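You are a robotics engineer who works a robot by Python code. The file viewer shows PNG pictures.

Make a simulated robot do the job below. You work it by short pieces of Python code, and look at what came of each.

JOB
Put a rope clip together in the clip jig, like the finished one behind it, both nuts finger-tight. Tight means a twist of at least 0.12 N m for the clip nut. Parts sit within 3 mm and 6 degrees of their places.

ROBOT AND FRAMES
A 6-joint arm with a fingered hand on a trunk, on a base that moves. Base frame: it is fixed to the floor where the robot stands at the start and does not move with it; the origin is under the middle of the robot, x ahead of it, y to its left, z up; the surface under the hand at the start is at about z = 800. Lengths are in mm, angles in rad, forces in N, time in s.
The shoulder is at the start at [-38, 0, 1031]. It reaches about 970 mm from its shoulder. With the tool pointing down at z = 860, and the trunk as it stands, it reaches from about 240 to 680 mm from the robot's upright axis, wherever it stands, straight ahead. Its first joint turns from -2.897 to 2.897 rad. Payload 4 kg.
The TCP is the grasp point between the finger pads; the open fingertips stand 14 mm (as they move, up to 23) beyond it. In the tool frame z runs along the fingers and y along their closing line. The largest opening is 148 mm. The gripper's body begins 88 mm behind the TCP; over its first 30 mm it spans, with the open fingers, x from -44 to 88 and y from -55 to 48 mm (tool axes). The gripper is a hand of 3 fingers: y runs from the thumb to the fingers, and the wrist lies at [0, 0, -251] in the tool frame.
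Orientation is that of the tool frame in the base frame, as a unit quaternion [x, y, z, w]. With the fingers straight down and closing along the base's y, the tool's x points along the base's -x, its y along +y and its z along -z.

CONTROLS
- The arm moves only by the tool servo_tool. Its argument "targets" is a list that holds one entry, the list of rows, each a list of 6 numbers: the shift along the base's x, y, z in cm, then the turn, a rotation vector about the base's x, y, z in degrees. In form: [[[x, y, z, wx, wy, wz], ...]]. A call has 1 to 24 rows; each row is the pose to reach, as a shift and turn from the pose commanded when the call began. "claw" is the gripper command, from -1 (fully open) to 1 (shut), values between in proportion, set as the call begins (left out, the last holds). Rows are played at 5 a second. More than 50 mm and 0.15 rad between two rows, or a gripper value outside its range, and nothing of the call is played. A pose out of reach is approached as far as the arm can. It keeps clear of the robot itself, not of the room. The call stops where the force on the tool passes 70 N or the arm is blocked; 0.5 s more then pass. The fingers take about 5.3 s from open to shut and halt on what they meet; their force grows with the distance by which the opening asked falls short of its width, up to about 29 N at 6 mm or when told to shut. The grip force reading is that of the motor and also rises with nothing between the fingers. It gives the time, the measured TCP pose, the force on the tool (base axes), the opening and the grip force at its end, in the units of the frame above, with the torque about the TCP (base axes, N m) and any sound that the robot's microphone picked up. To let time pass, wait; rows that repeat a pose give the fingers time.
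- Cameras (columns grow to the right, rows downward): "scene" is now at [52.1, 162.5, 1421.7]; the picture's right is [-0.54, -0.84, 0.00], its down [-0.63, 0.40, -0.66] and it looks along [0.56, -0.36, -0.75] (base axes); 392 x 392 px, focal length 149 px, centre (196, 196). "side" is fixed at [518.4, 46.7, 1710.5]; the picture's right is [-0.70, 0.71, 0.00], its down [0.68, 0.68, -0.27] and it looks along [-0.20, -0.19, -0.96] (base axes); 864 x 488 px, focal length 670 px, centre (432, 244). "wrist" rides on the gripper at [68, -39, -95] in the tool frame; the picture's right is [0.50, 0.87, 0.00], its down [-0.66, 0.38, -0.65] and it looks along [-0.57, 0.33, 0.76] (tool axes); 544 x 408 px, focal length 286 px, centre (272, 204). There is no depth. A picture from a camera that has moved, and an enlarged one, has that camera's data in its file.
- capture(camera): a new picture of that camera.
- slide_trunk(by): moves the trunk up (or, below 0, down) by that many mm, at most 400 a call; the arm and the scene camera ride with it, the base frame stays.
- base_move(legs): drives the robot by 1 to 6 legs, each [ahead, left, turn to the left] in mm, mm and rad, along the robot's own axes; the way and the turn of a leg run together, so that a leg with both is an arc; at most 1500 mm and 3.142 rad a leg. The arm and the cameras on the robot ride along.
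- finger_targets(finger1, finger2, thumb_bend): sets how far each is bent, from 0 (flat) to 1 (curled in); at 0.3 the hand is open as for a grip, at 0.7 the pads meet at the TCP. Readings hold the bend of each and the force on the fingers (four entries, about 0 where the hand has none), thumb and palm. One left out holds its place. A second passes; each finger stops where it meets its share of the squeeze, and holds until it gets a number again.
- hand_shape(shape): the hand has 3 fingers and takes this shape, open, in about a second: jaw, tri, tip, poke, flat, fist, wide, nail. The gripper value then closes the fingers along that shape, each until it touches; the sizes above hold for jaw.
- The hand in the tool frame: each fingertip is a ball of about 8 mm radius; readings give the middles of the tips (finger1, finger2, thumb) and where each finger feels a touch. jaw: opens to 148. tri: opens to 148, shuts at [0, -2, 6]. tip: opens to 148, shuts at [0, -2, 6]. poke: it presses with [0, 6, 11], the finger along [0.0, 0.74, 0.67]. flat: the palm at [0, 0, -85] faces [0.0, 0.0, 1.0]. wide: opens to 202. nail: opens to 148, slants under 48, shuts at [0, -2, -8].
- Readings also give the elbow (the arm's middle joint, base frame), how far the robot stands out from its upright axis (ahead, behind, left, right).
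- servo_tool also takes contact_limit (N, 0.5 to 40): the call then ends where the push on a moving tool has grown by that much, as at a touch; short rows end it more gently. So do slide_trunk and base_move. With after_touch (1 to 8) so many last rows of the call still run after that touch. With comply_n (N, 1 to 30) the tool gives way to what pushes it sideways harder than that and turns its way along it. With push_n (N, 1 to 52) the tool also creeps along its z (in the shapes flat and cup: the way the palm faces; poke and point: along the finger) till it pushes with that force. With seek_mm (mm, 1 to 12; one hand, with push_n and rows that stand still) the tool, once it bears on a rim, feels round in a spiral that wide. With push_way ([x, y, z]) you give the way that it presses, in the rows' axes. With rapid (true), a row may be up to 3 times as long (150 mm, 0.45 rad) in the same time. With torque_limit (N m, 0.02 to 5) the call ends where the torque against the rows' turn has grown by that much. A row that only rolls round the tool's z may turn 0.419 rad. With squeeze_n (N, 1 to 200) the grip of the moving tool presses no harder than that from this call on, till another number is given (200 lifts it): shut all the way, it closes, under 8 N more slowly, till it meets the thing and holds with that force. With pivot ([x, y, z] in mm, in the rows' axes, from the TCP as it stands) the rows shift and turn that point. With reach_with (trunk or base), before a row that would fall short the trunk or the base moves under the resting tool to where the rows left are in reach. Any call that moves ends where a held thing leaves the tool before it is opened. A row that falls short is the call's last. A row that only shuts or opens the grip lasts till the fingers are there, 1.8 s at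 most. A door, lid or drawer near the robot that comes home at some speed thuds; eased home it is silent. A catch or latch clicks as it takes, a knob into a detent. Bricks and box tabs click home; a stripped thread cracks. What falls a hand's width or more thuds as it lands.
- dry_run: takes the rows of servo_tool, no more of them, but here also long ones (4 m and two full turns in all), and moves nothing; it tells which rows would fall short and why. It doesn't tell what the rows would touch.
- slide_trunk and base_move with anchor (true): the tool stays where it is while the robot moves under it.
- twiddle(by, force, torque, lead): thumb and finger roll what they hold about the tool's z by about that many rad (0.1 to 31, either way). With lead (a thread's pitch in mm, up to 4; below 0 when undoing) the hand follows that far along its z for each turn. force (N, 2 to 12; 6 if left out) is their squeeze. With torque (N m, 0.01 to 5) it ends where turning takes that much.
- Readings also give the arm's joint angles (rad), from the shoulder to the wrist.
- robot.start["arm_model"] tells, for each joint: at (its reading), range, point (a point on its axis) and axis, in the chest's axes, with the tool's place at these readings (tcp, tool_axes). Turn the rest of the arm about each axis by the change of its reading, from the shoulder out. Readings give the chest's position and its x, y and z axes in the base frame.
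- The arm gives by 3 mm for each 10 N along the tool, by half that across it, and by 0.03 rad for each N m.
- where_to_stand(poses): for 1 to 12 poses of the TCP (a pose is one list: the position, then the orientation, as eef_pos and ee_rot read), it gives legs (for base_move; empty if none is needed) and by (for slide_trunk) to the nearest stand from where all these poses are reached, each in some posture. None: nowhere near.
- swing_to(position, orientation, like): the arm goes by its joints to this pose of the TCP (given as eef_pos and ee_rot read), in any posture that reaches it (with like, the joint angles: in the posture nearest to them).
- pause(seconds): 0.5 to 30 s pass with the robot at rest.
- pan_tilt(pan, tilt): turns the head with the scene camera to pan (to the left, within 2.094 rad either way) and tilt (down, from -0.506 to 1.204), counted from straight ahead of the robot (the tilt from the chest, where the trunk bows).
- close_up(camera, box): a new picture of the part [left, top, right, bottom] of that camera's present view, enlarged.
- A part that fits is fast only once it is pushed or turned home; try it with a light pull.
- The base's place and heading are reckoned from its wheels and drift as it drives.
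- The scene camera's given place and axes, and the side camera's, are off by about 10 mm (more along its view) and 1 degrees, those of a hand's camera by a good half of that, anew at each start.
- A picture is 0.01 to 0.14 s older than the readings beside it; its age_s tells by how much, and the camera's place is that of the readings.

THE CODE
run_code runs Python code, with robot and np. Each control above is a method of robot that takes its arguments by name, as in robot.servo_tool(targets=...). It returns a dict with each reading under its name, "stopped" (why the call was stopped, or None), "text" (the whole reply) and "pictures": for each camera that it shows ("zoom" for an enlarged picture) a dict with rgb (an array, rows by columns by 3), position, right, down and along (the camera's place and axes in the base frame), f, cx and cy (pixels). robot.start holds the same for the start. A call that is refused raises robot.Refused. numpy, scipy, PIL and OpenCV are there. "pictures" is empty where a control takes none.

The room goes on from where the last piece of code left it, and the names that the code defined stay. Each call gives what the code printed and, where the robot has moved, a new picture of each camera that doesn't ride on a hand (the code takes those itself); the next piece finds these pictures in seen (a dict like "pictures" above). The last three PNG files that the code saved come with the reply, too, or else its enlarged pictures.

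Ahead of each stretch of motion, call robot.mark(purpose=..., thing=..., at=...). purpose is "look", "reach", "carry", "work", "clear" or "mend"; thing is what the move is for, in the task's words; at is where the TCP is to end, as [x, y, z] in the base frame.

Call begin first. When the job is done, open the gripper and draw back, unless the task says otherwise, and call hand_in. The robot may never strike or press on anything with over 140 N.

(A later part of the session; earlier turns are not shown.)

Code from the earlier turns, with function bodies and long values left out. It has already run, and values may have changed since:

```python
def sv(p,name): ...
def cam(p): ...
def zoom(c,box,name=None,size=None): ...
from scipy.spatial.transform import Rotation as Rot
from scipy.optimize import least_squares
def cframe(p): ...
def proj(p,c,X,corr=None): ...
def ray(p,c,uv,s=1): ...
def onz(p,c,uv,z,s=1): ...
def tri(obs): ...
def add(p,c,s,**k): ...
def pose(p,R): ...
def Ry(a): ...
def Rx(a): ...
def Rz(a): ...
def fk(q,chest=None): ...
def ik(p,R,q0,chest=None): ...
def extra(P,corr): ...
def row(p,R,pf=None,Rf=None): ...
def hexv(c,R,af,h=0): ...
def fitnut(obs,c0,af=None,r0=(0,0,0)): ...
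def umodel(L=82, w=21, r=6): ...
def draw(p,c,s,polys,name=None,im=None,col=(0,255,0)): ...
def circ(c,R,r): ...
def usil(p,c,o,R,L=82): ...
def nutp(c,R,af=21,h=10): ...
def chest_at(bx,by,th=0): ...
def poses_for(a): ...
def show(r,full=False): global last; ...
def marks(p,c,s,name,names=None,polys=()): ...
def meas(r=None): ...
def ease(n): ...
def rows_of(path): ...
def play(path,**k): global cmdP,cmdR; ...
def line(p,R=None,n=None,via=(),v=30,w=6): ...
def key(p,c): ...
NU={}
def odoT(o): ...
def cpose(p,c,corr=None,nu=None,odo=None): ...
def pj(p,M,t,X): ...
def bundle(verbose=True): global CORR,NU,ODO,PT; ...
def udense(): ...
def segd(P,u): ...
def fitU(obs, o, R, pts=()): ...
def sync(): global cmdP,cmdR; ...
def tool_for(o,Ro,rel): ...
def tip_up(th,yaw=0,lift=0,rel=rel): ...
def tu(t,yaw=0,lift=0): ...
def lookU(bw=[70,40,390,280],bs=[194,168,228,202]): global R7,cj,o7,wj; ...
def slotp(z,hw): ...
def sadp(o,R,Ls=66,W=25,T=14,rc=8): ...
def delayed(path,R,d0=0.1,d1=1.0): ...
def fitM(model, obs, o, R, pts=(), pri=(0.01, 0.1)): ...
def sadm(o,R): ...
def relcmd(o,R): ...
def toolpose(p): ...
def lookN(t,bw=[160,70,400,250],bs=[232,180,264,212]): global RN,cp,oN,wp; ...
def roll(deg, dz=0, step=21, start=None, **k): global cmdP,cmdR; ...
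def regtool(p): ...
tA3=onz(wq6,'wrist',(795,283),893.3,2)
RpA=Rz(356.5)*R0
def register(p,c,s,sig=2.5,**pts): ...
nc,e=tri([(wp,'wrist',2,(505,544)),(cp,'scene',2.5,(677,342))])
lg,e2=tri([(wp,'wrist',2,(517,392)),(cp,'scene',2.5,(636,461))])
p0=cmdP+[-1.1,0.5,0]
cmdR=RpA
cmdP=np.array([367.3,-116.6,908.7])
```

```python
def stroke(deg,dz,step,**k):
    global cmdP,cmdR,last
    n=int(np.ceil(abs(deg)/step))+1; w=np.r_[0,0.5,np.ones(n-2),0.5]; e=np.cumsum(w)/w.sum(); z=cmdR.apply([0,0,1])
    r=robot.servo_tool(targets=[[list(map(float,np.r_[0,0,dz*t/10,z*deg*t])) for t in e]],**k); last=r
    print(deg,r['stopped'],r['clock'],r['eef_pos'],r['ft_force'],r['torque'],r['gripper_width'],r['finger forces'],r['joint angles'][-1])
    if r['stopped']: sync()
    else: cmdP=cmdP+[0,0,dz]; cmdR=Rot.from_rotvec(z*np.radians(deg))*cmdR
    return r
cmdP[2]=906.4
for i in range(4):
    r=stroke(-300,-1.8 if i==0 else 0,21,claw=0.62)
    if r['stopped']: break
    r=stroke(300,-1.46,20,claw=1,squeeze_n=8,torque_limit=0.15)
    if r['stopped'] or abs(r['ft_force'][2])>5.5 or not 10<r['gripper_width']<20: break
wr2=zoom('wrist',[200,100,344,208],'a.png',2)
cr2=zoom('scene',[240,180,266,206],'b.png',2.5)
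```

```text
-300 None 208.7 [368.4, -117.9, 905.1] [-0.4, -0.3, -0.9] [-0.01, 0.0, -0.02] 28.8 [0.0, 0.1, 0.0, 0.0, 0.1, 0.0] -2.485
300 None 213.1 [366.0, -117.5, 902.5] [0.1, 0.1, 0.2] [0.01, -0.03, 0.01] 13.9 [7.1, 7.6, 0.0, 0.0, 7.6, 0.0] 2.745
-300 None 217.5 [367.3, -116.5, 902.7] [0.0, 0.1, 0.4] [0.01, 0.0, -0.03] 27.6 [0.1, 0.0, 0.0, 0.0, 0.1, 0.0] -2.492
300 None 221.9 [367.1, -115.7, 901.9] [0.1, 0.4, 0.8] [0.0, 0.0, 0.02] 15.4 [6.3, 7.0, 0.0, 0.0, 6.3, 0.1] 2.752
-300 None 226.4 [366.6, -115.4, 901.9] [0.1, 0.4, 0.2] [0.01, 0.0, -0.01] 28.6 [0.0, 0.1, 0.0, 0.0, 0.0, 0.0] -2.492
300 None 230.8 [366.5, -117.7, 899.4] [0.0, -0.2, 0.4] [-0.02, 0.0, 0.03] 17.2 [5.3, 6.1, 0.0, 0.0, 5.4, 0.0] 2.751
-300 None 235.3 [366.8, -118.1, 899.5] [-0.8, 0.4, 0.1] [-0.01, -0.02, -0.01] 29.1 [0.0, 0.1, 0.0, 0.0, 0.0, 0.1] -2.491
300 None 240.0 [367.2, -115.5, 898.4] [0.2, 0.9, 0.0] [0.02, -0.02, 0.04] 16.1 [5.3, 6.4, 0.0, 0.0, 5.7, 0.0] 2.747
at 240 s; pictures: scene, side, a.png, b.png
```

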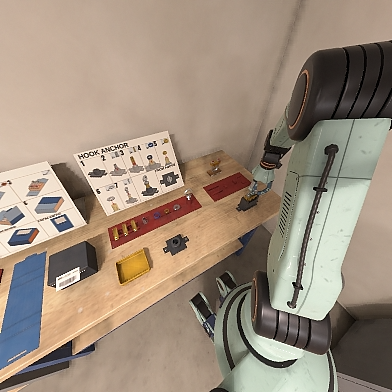

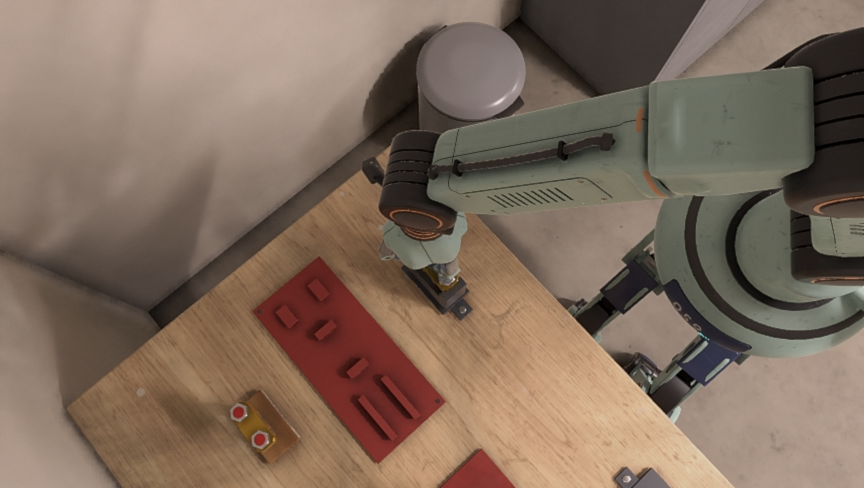

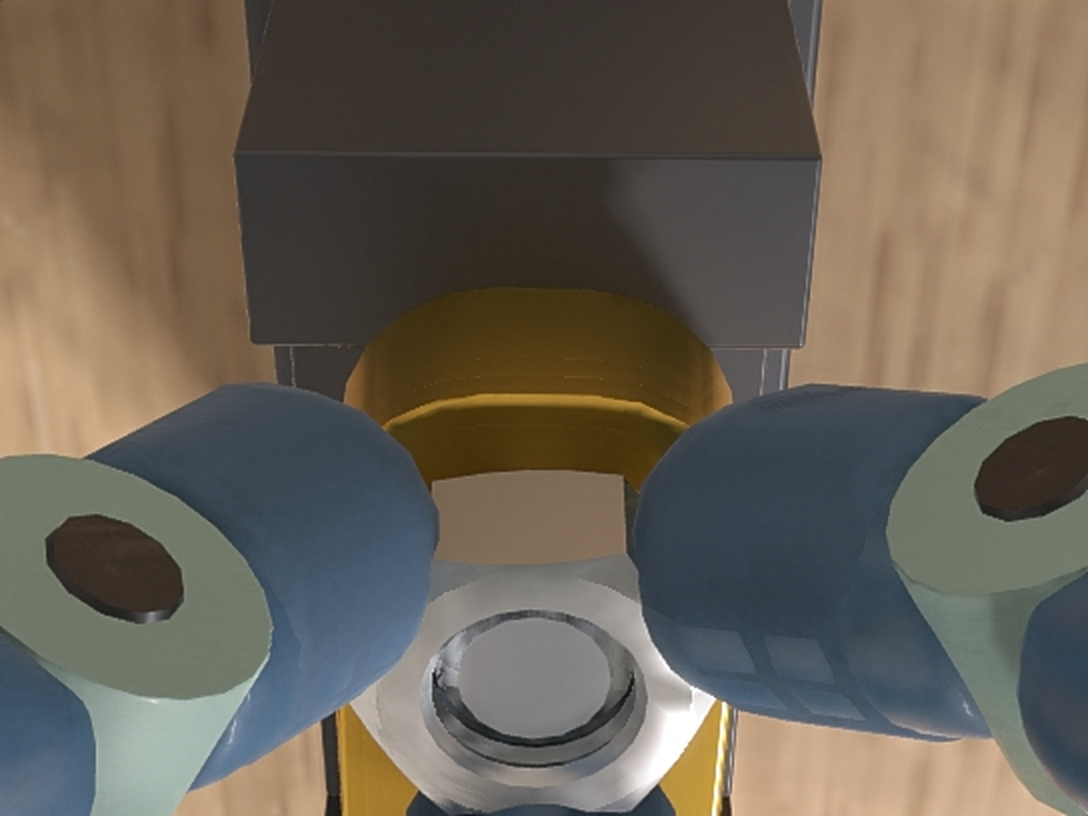

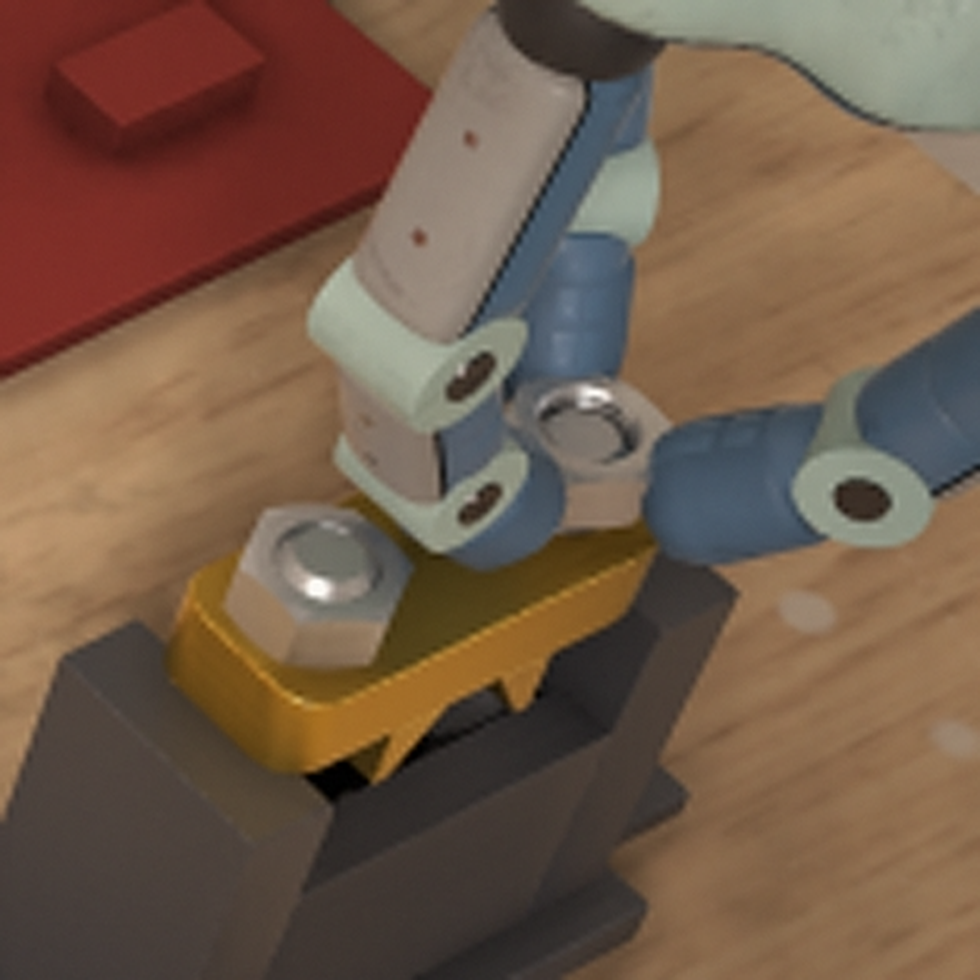

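```python
def back(deg=300):
    global cmdR,last
    n=int(np.ceil(deg/21))+1; w=np.r_[0,0,0,0.5,np.ones(n-2),0.5,0]; e=np.cumsum(w)/w.sum(); z=cmdR.apply([0,0,1])
    h=np.r_[0,0.7,1.7,np.full(n-1,2.2),1.5,0]
    r=robot.servo_tool(targets=[[list(map(float,np.r_[0,0,hh/10,-z*deg*t])) for t,hh in zip(e,h)]],claw=0.65); last=r
    print('back',r['stopped'],r['eef_pos'],r['ft_force'],r['gripper_width'],r['joint angles'][-1])
    cmdR=Rot.from_rotvec(-z*np.radians(deg))*cmdR
back(); r=stroke(300,-0.2,18,claw=1,squeeze_n=9,torque_limit=0.15)
wr3=zoom('wrist',[200,100,344,208],'c.png',2)
if not r['stopped']:
    back(); r=stroke(300,-0.1,13.7,claw=1,squeeze_n=12,torque_limit=0.17)
print(last.get('touch'),last['fingertips'])
wr4=zoom('wrist',[200,100,344,208],'a.png',2)
cr4=zoom('scene',[240,180,266,206],'b.png',2.5)
```

```text
back None [366.2, -116.3, 899.4] [-1.1, -0.9, 0.6] 23.9 -2.484
300 None 249.7 [367.9, -116.7, 897.4] [-1.2, 0.5, -0.2] [-0.01, -0.03, 0.02] 11.7 [7.2, 10.9, 0.0, 0.0, 9.5, 0.0] 2.744
back None [366.5, -116.5, 899.0] [-0.8, -0.4, 0.2] 26.9 -2.482
300 None 261.1 [365.6, -115.8, 898.1] [0.4, -0.1, 0.9] [-0.05, 0.0, 0.03] 16.0 [9.9, 10.9, 0.1, 0.0, 10.4, 0.0] 2.752
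[[8.1, 4.9, 5.5], [-8.3, 5.3, 5.0], [0.2, -9.2, 4.9]] [[12.1, 8.4, 4.8], [-14.1, 6.9, 5.3], [-0.5, -15.4, 5.3]]
at 261 s; pictures: scene, side, c.png, a.png, b.png
```

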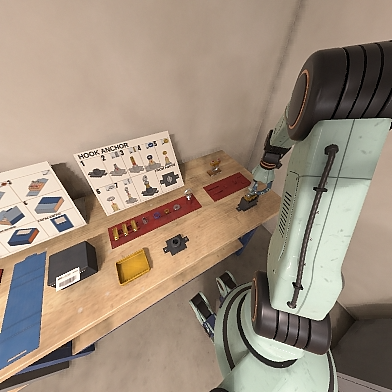

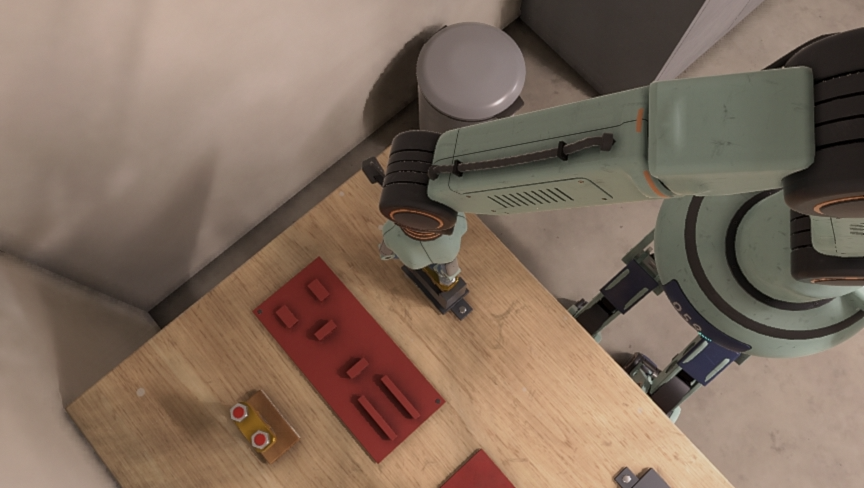

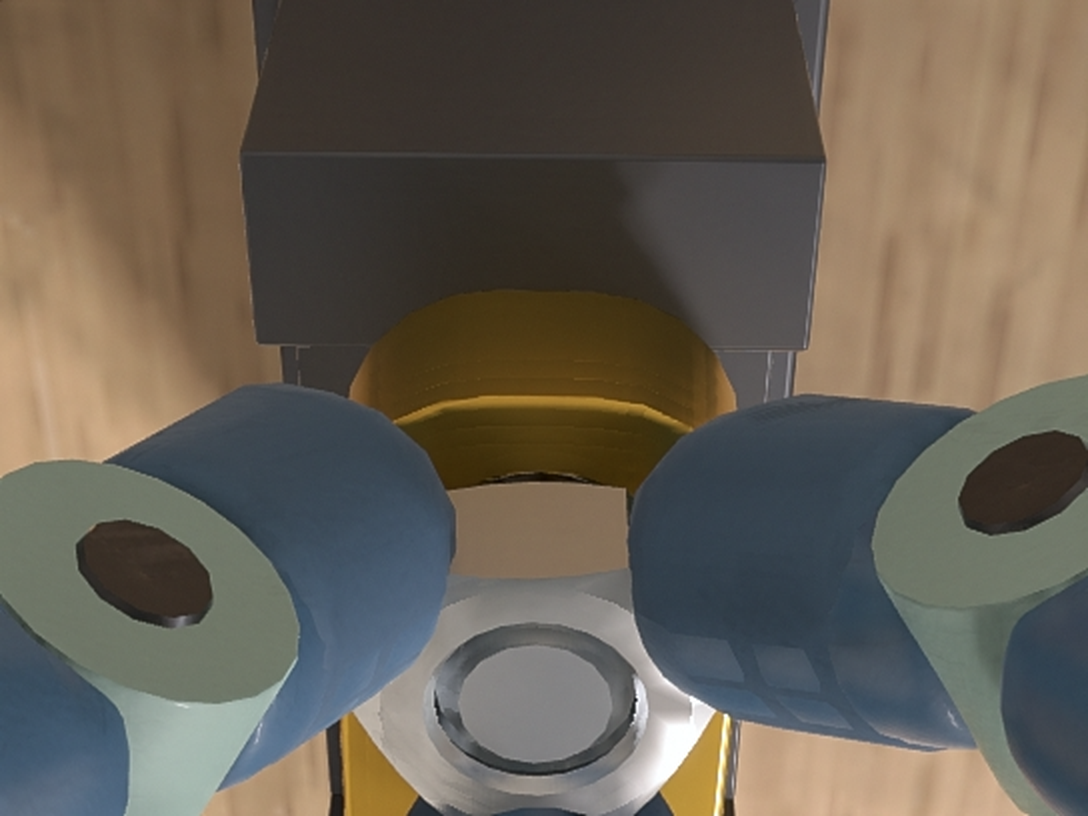

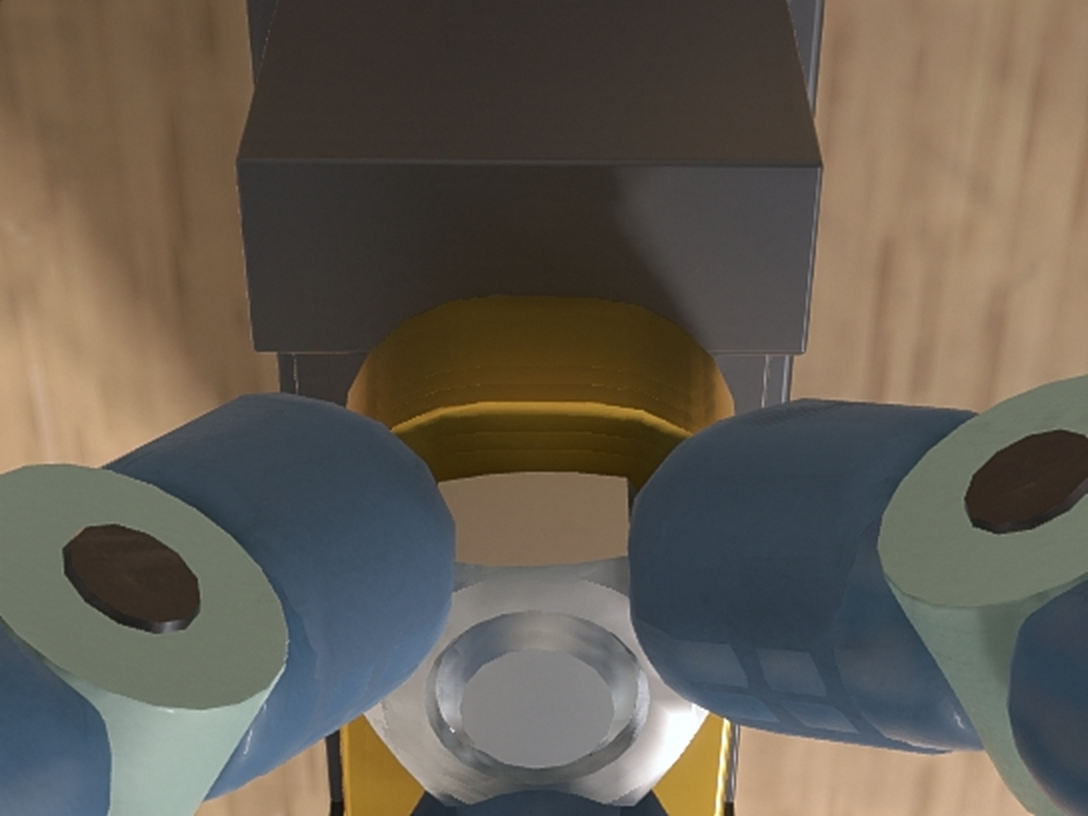

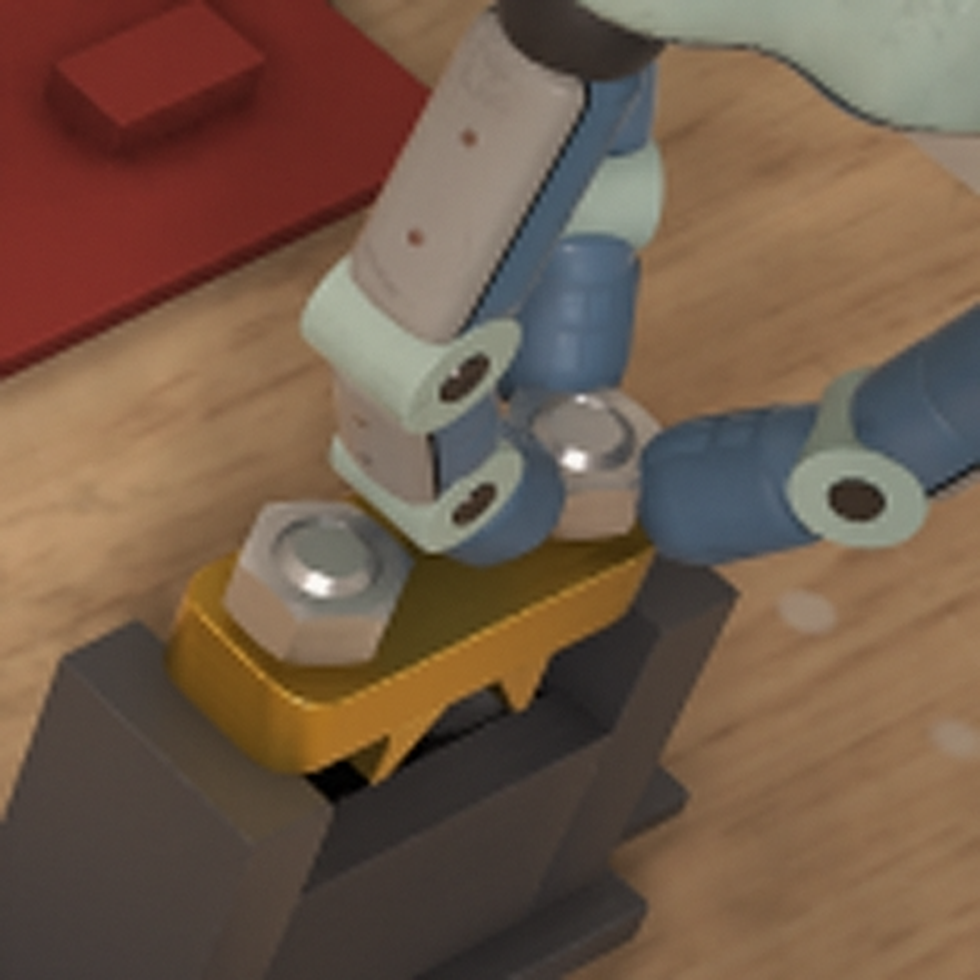

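```python
back(180); r=stroke(180,0,8.5,claw=1,squeeze_n=14,torque_limit=0.2)
print(last.get('touch'),last['fingertips']); print(r['text'][-200:])
wr5=zoom('wrist',[200,100,344,208],'a.png',2)
cr5=zoom('scene',[240,180,266,206],'b.png',2.5)
```

```text
back None [365.9, -115.8, 898.6] [-0.8, 0.0, 0.2] 25.9 -0.401
180 stopped in row 12: the torque grew by the amount asked; the commanded pose is now the measured one 269.3 [366.8, -118.4, 900.4] [-0.7, -2.5, 8.5] [0.0, 0.0, 0.06] 17.1 [11.4, 11.8, 0.0, 0.1, 15.6, 0.1] 1.012
[[7.9, 6.4, 12.3], [-9.7, 2.1, 13.0], [0.4, -12.3, 10.6]] [[10.0, 8.2, 3.8], [-9.8, 6.4, 4.0], [-0.5, -11.2, 3.5]]
27, -0.0027, -0.1852], [0.0027, 1.0, 0.0], [0.1852, -0.0005, 0.9827]]
head pan, tilt: [-0.569, 0.846]
stopped in row 12: the torque grew by the amount asked; the commanded pose is now the measured one
at 269 s; pictures: scene, side, a.png, b.png
```

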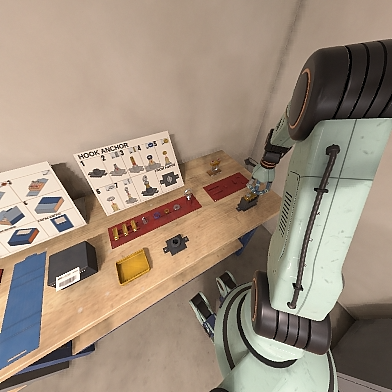

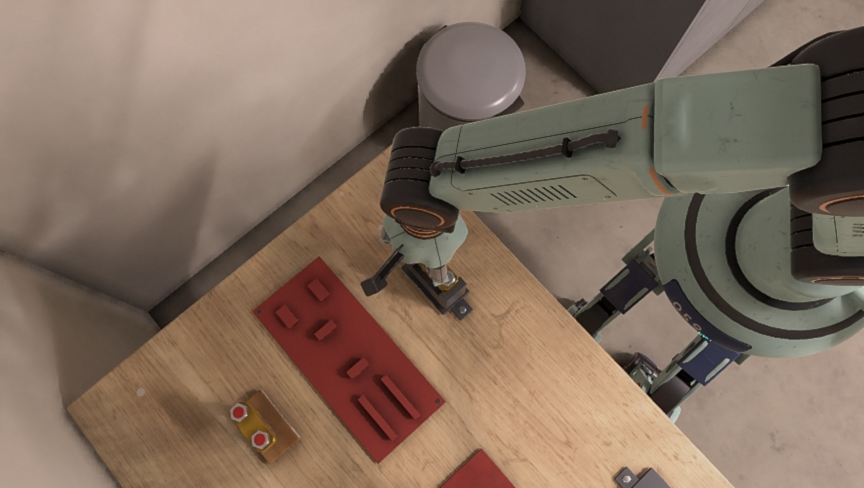

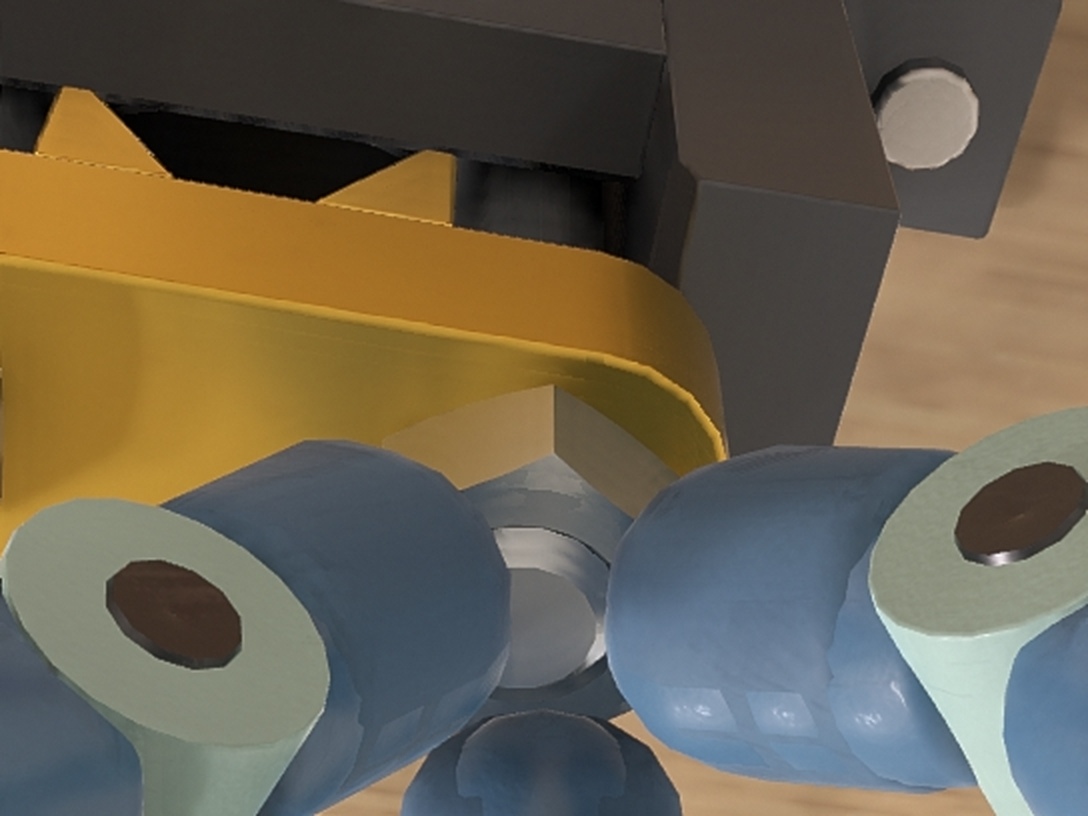

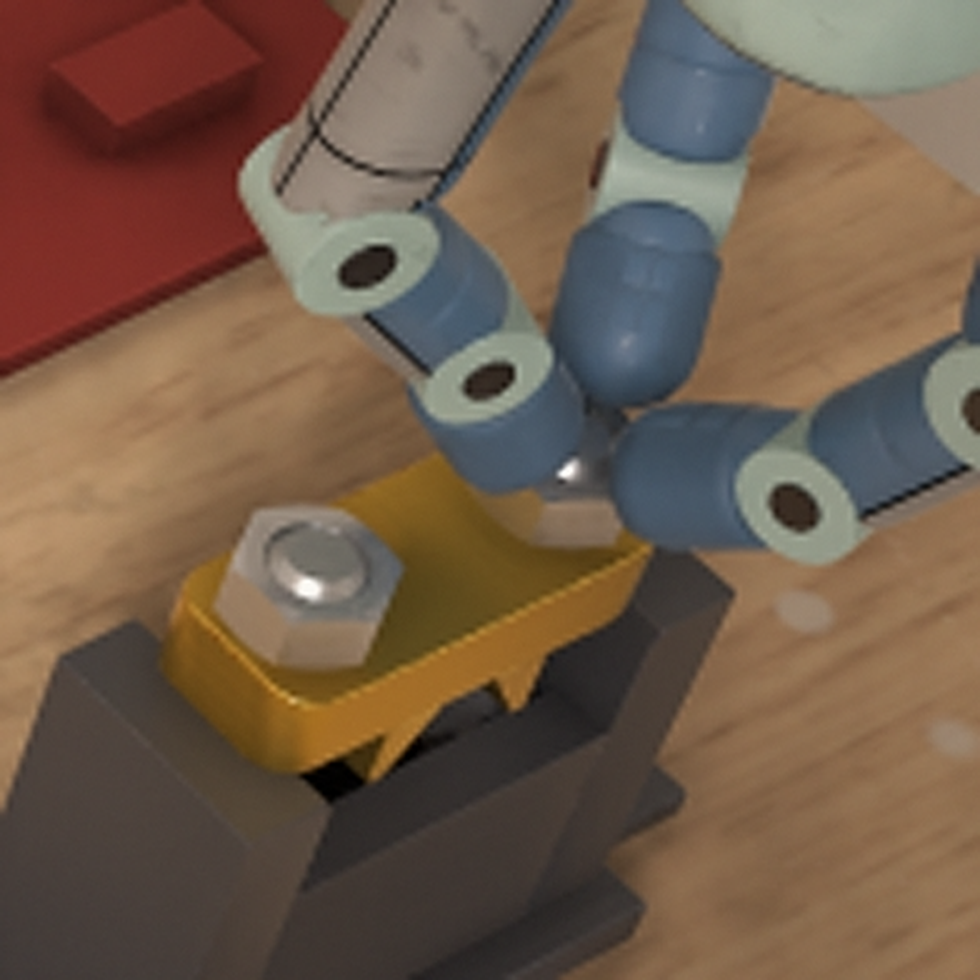

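```python
robot.mark(purpose='mend',thing='second clip nut',at=[367.3,-116.5,897.7])
zz=np.array([0,0,-1.])
r=robot.servo_tool(targets=[[[0,0,0.15,0,0,0],[0,0,0.2,0,0,0],[0,0,0.2,0,0,0],[0,0,0.2,0,0,0],[0,0,0.2,0,0,-4],[0,0,0.2,0,0,-12],[0,0,0.2,0,0,-20],[0,0,0.1,0,0,-25],[0,0,0,0,0,-26]]],claw=0.65); show(r)
wr6=zoom('wrist',[200,100,344,208],'a.png',2)
cr6=zoom('scene',[240,180,266,206],'b.png',2.5); print(toolpose(wr6)[0])
```

```text
stopped: None | clock=271.5 eef_pos=[366.5, -114.9, 897.9] ee_rot=[0.905, -0.425, 0.001, 0.001] ft_force=[-0.3, 0.6, 0.8] torque=[0.01, 0.02, 0.05] gripper_width=24.5 grip_force=0.1 bend=[0.63, 0.63, 0.64] finger forces=[0.1, 0.0, 0.0, 0.0, 0.0, 0.1] fingertips=[[17.6, 11.2, 6.1], [-18.1, 10.2, 6.8], [0.1, -21.7, 6.9]] joint angles=[0.853, 0.288, 0.0, 1.913, 0.192, 0.826, 1.473]
    {"joints allow a turn about the tool's z of": [1.396, -4.363]}
[ 366.36 -116.17  897.36]
at 271 s; pictures: scene, side, a.png, b.png
```

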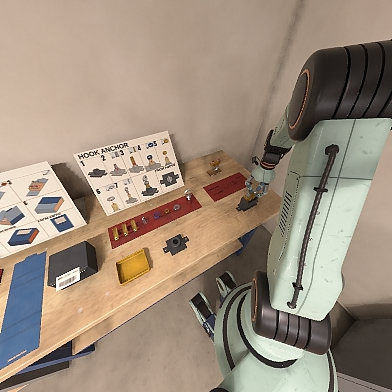

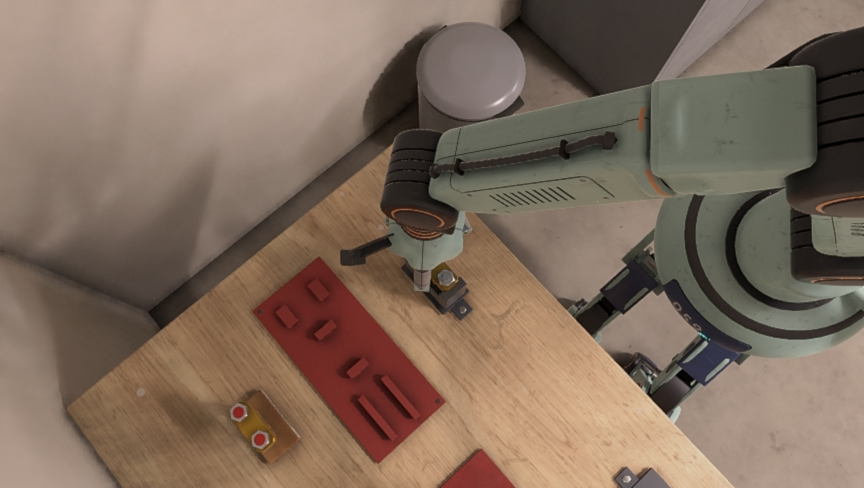

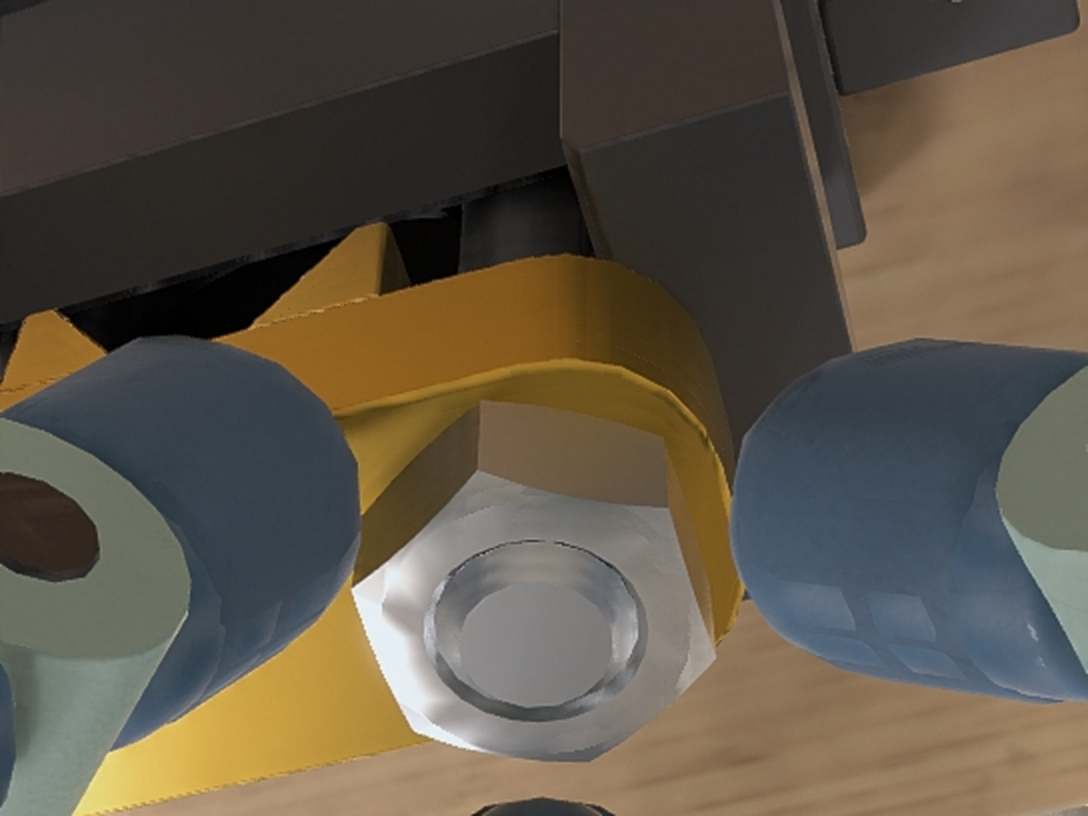

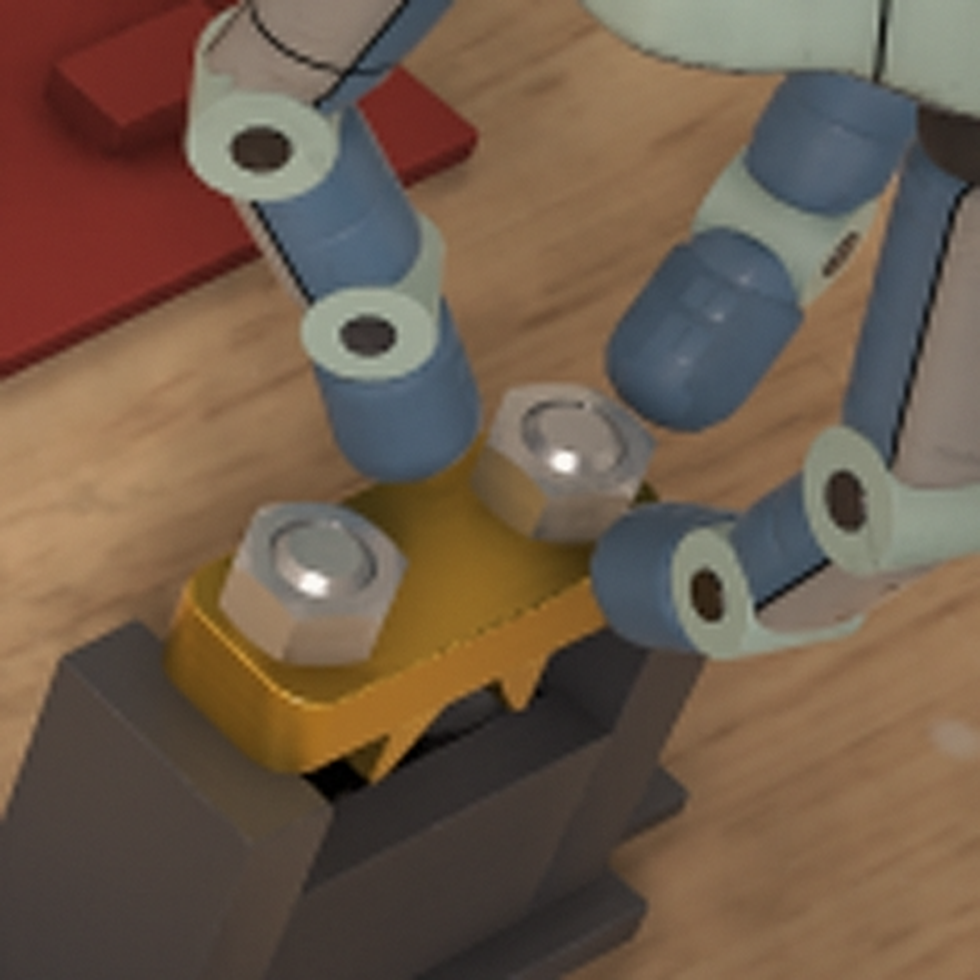

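```python
register(wr6,'wrist',2,a11=(578,151),a10=(789,93),p00=(864,243))
register(cr6,'scene',2.5,sig=1,a00=(737,592),b11=(64,661),b00=(332,808),b01=(254,848),t00=(686,793),p00=(645,905))
nc,e=tri([(wr6,'wrist',2,(535,625)),(cr6,'scene',2.5,(572,440))]); tp=regtool(wr6); print(nc,e,tp,onz(wr6,'wrist',(535,625),892.5,2))
print(tri([(wr6,'wrist',2,(536,646)),(cr6,'scene',2.5,(578,428))]))
_=fitnut([(wr6,'wrist',2,[(479,472),(668,507),(717,656),(591,761),(415,730),(352,591)]),(cr6,'scene',2.5,[(512,391),(602,386),(657,438),(545,494)])],nc)
print(proj(cr6,'scene',tp+meas()[1].apply(last['fingertips']))*2.5, meas()[1].apply([0,-1,0]))
```

```text
wrist shift [-0.54  0.44 -0.15] [ 0.14  0.03 -0.05] rms 0.19
scene shift [-0.5  -0.33 -0.21] [0.   0.05 0.16] rms 0.23
[ 369.44 -116.65  891.08] [0.23, 0.23] [ 366.51 -115.72  897.58] [ 370.63 -116.9   892.5 ]
(array([ 369.47, -116.78,  893.22]), [0.28, 0.28])
top [ 369.4  -116.76  890.97] axis [0.014, 0.008, 1.0] vertex dir 55.84063255838881 af 18.630016448719388 rms 0.328202299214415
[[679.09 375.51]
 [661.94 579.65]
 [406.   423.36]] [ 0.77  0.64 -0.  ]
at 271 s; pictures: none, as the robot has not moved
```

```python
r=robot.servo_tool(targets=[[[0.13,-0.045,0.02,0,0,-5],[0.26,-0.09,0.02,0,0,-10],[0.26,-0.09,-0.03,0,0,-10],[0.26,-0.09,-0.08,0,0,-10]]],claw=0.72); show(r)
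robot.mark(purpose='work',thing='second clip nut',at=[369.2,-116.6,897])
r=robot.servo_tool(targets=[[[0,0,0,0,0,0]]],claw=1,squeeze_n=14); show(r)
wr7=zoom('wrist',[200,100,344,208],'c.png',2)
if max(t[2] for t in r['touch'] if t)<10:
    r=robot.servo_tool(targets=[[[0,0,0,0,0,-2.0*k] for k in range(1,17)]],torque_limit=0.21); show(r); print(r['text'][-160:])
wr8=zoom('wrist',[200,100,344,208],'a.png',2)
cr8=zoom('scene',[240,180,266,206],'b.png',2.5)
```

```text
stopped: None | clock=272.5 eef_pos=[368.9, -117.7, 897.4] ee_rot=[0.865, -0.502, 0.001, 0.0] ft_force=[0.8, -0.2, 0.0] torque=[0.0, -0.02, 0.01] gripper_width=19.8 grip_force=0.0 bend=[0.64, 0.64, 0.65] finger forces=[0.0, 0.1, 0.0, 0.0, 0.0, 0.1] fingertips=[[15.7, 9.1, 6.6], [-16.4, 10.0, 5.3], [0.3, -18.9, 5.4]] joint angles=[0.85, 0.295, 0.0, 1.901, 0.19, 0.829, 1.649]
    {"joints allow a turn about the tool's z of": [1.222, -4.538]}
stopped: None | clock=273.6 eef_pos=[368.8, -117.6, 897.0] ee_rot=[0.865, -0.502, 0.001, 0.0] ft_force=[-0.8, 1.2, 0.3] torque=[0.02, -0.01, 0.03] gripper_width=13.2 grip_force=9.5 bend=[0.67, 0.66, 0.67] finger forces=[11.6, 11.6, 0.0, 0.0, 11.6, 0.1] fingertips=[[11.8, 7.0, 5.5], [-14.6, 8.0, 5.4], [0.3, -14.7, 6.5]] joint angles=[0.85, 0.295, 0.0, 1.902, 0.19, 0.827, 1.648]
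    {'mean force': [-0.05, 0.47, 0.59], 'touch': [[8.0, 4.1, 5.9], [-8.6, 6.3, 5.6], [0.2, -9.0, 6.5]], "joints allow a turn about the tool's z of": [1.222, -4.538]}
stopped: stopped in row 10: the torque grew by the amount asked; the commanded pose is now the measured one | clock=276.8 eef_pos=[368.3, -116.7, 897.4] ee_rot=[0.775, -0.632, -0.001, 0.001] ft_force=[-2.2, 0.0, -0.7] torque=[-0.01, 0.01, 0.24] gripper_width=13.8 grip_force=14.4 bend=[0.67, 0.66, 0.66] finger forces=[15.1, 15.0, 0.1, 0.0, 15.0, 0.0] fingertips=[[14.2, 5.9, 6.7], [-11.8, 10.6, 6.1], [0.3, -14.7, 6.5]] joint angles=[0.848, 0.295, 0.0, 1.902, 0.187, 0.827, 1.969]
    {'touch': [[9.2, 3.5, 5.4], [-8.2, 6.0, 6.5], [0.5, -9.3, 6.4]], "joints allow a turn about the tool's z of": [1.047, -4.887], 'stopped in row 10': 'the torque grew by the amount asked; the commanded pose is now the measured one'}
], [0.1853, -0.0005, 0.9827]]
head pan, tilt: [-0.569, 0.846]
stopped in row 10: the torque grew by the amount asked; the commanded pose is now the measured one
at 277 s; pictures: scene, side, c.png, a.png, b.png
```

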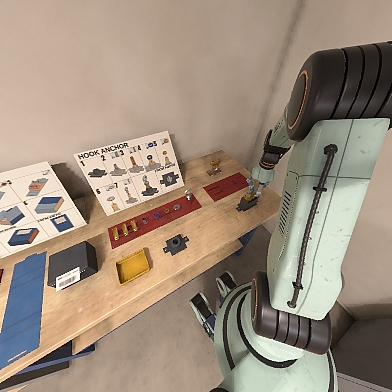

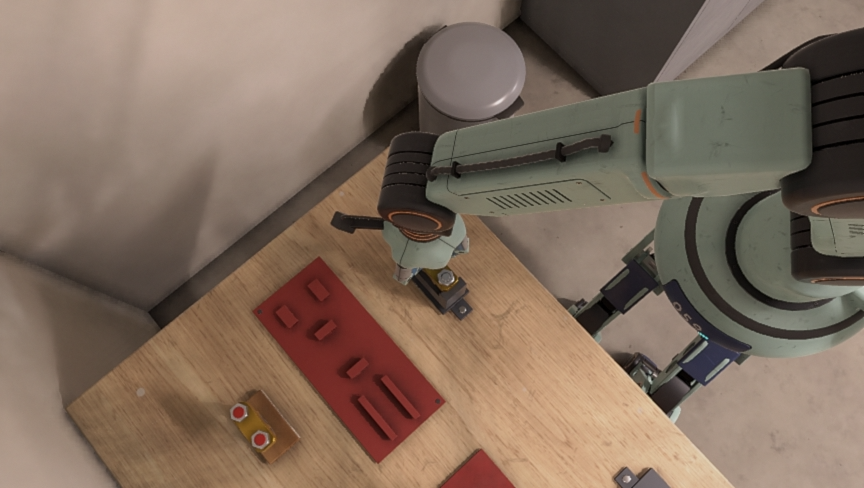

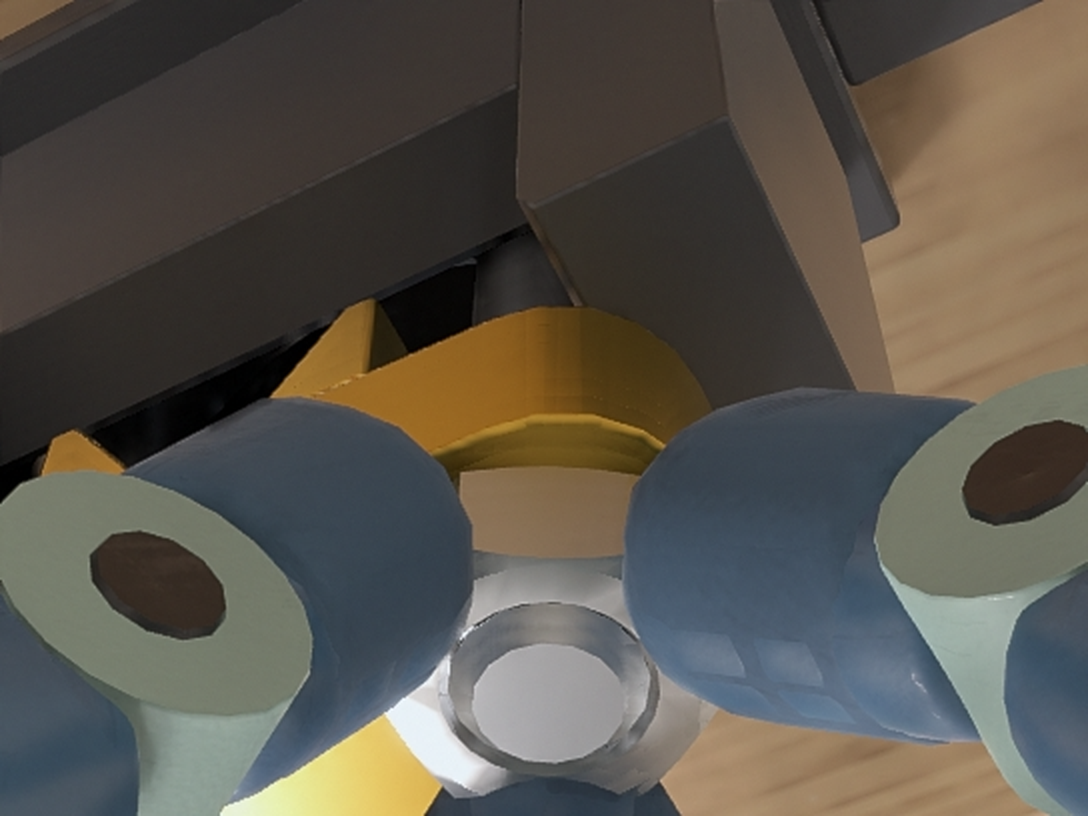

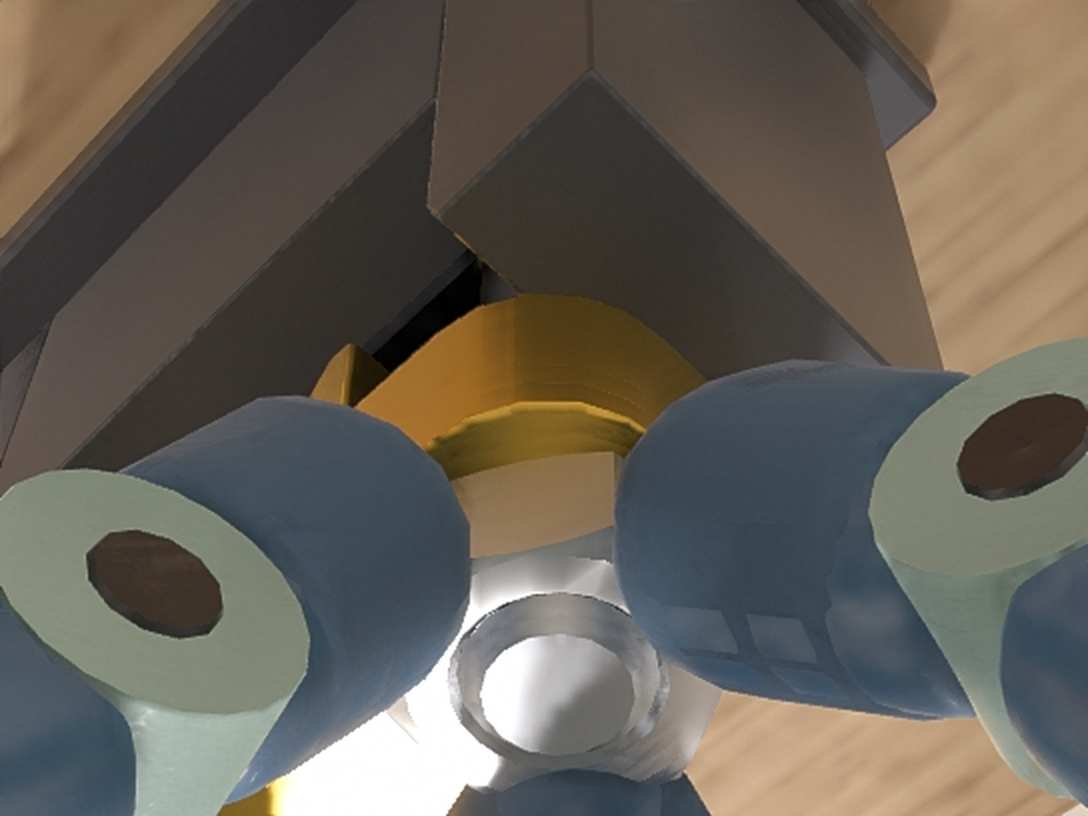

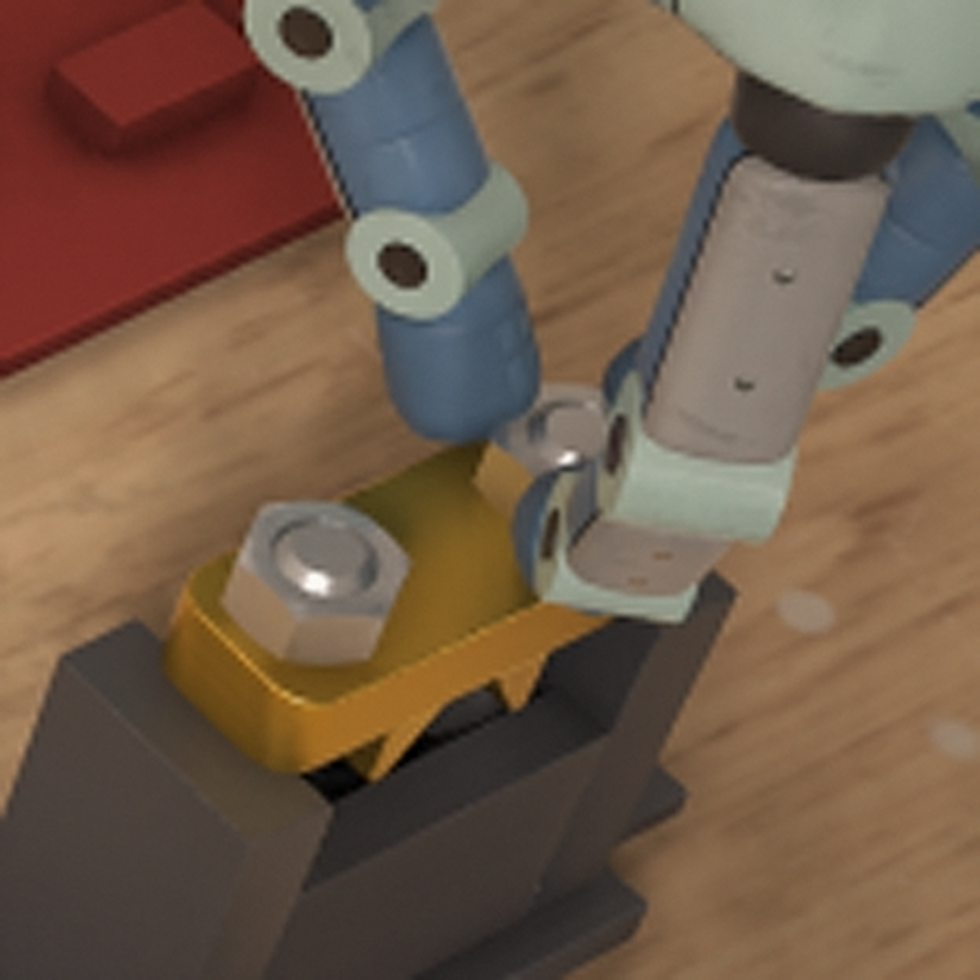

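```python
sync()
tgt = cmdP + np.array([0,0,140.])
robot.mark(purpose='clear', thing='second clip nut', at=[float(v) for v in tgt])
r = play([(cmdP.copy(), cmdR)], claw=0.62)
show(r)
```

```text
stopped: None | clock=277.8 eef_pos=[368.3, -116.7, 897.4] ee_rot=[0.773, -0.635, -0.001, 0.002] ft_force=[0.6, -1.0, -0.9] torque=[-0.01, 0.01, 0.01] gripper_width=29.4 grip_force=0.1 bend=[0.62, 0.62, 0.62] finger forces=[0.0, 0.0, 0.1, 0.0, 0.1, 0.0] fingertips=[[19.1, 10.9, 6.0], [-18.5, 12.3, 5.6], [0.0, -22.4, 5.7]] joint angles=[0.848, 0.295, 0.0, 1.902, 0.187, 0.827, 1.976]
    {'mean force': [-0.39, -0.06, 0.15], "joints allow a turn about the tool's z of": [1.047, -4.887]}
stopped: None | clock=277.8 eef_pos=[368.3, -116.7, 897.4] ee_rot=[0.773, -0.635, -0.001, 0.002] ft_force=[0.6, -1.0, -0.9] torque=[-0.01, 0.01, 0.01] gripper_width=29.4 grip_force=0.1 bend=[0.62, 0.62, 0.62] finger forces=[0.0, 0.0, 0.1, 0.0, 0.1, 0.0] fingertips=[[19.1, 10.9, 6.0], [-18.5, 12.3, 5.6], [0.0, -22.4, 5.7]] joint angles=[0.848, 0.295, 0.0, 1.902, 0.187, 0.827, 1.976]
    {'mean force': [-0.39, -0.06, 0.15], "joints allow a turn about the tool's z of": [1.047, -4.887]}
at 278 s; pictures: scene, side
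```

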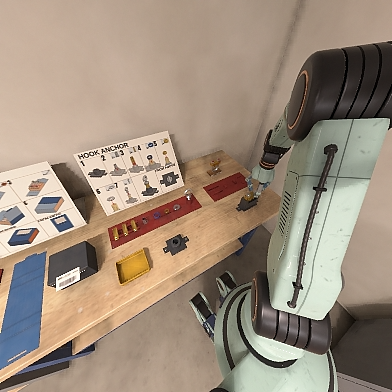

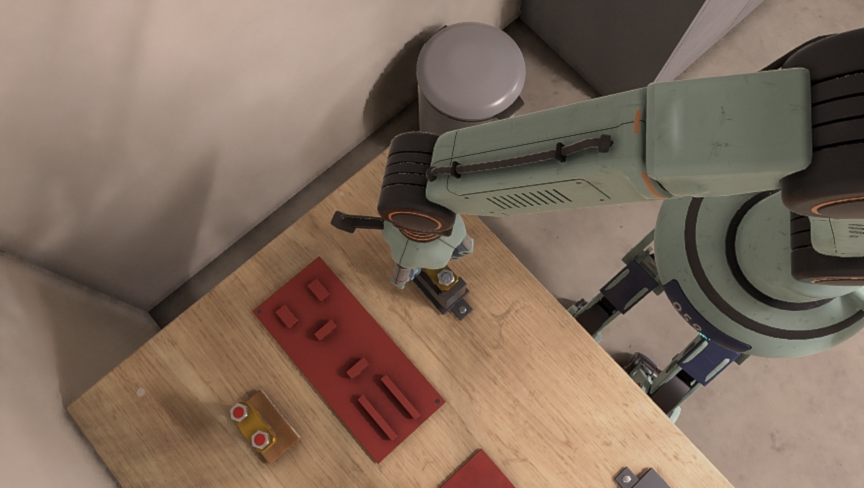

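```python
r = play(line(cmdP+np.array([0,0,140.]), n=8))
w = robot.capture(camera='wrist')
from PIL import Image
Image.fromarray(w['pictures']['wrist']['rgb']).resize((1088,816)).save('w.png')
zoom('scene',[232,182,266,216],'a.png',2.0)
zoom('side',[380,220,490,330],'b.png',1.5)
```

```text
stopped: None | clock=279.9 eef_pos=[368.8, -115.4, 1038.2] ee_rot=[0.773, -0.635, -0.001, 0.002] ft_force=[0.3, -0.1, 0.6] torque=[0.02, 0.01, -0.01] gripper_width=29.5 grip_force=0.1 bend=[0.62, 0.62, 0.62] finger forces=[0.1, 0.0, 0.0, 0.0, 0.0, 0.1] fingertips=[[19.1, 10.9, 6.0], [-18.5, 12.3, 5.6], [0.0, -22.4, 5.7]] joint angles=[0.894, 0.129, 0.0, 1.705, 0.154, 1.192, 2.0]
    {"joints allow a turn about the tool's z of": [0.873, -4.887]}
at 280 s; pictures: scene, side, w.png, a.png, b.png
```

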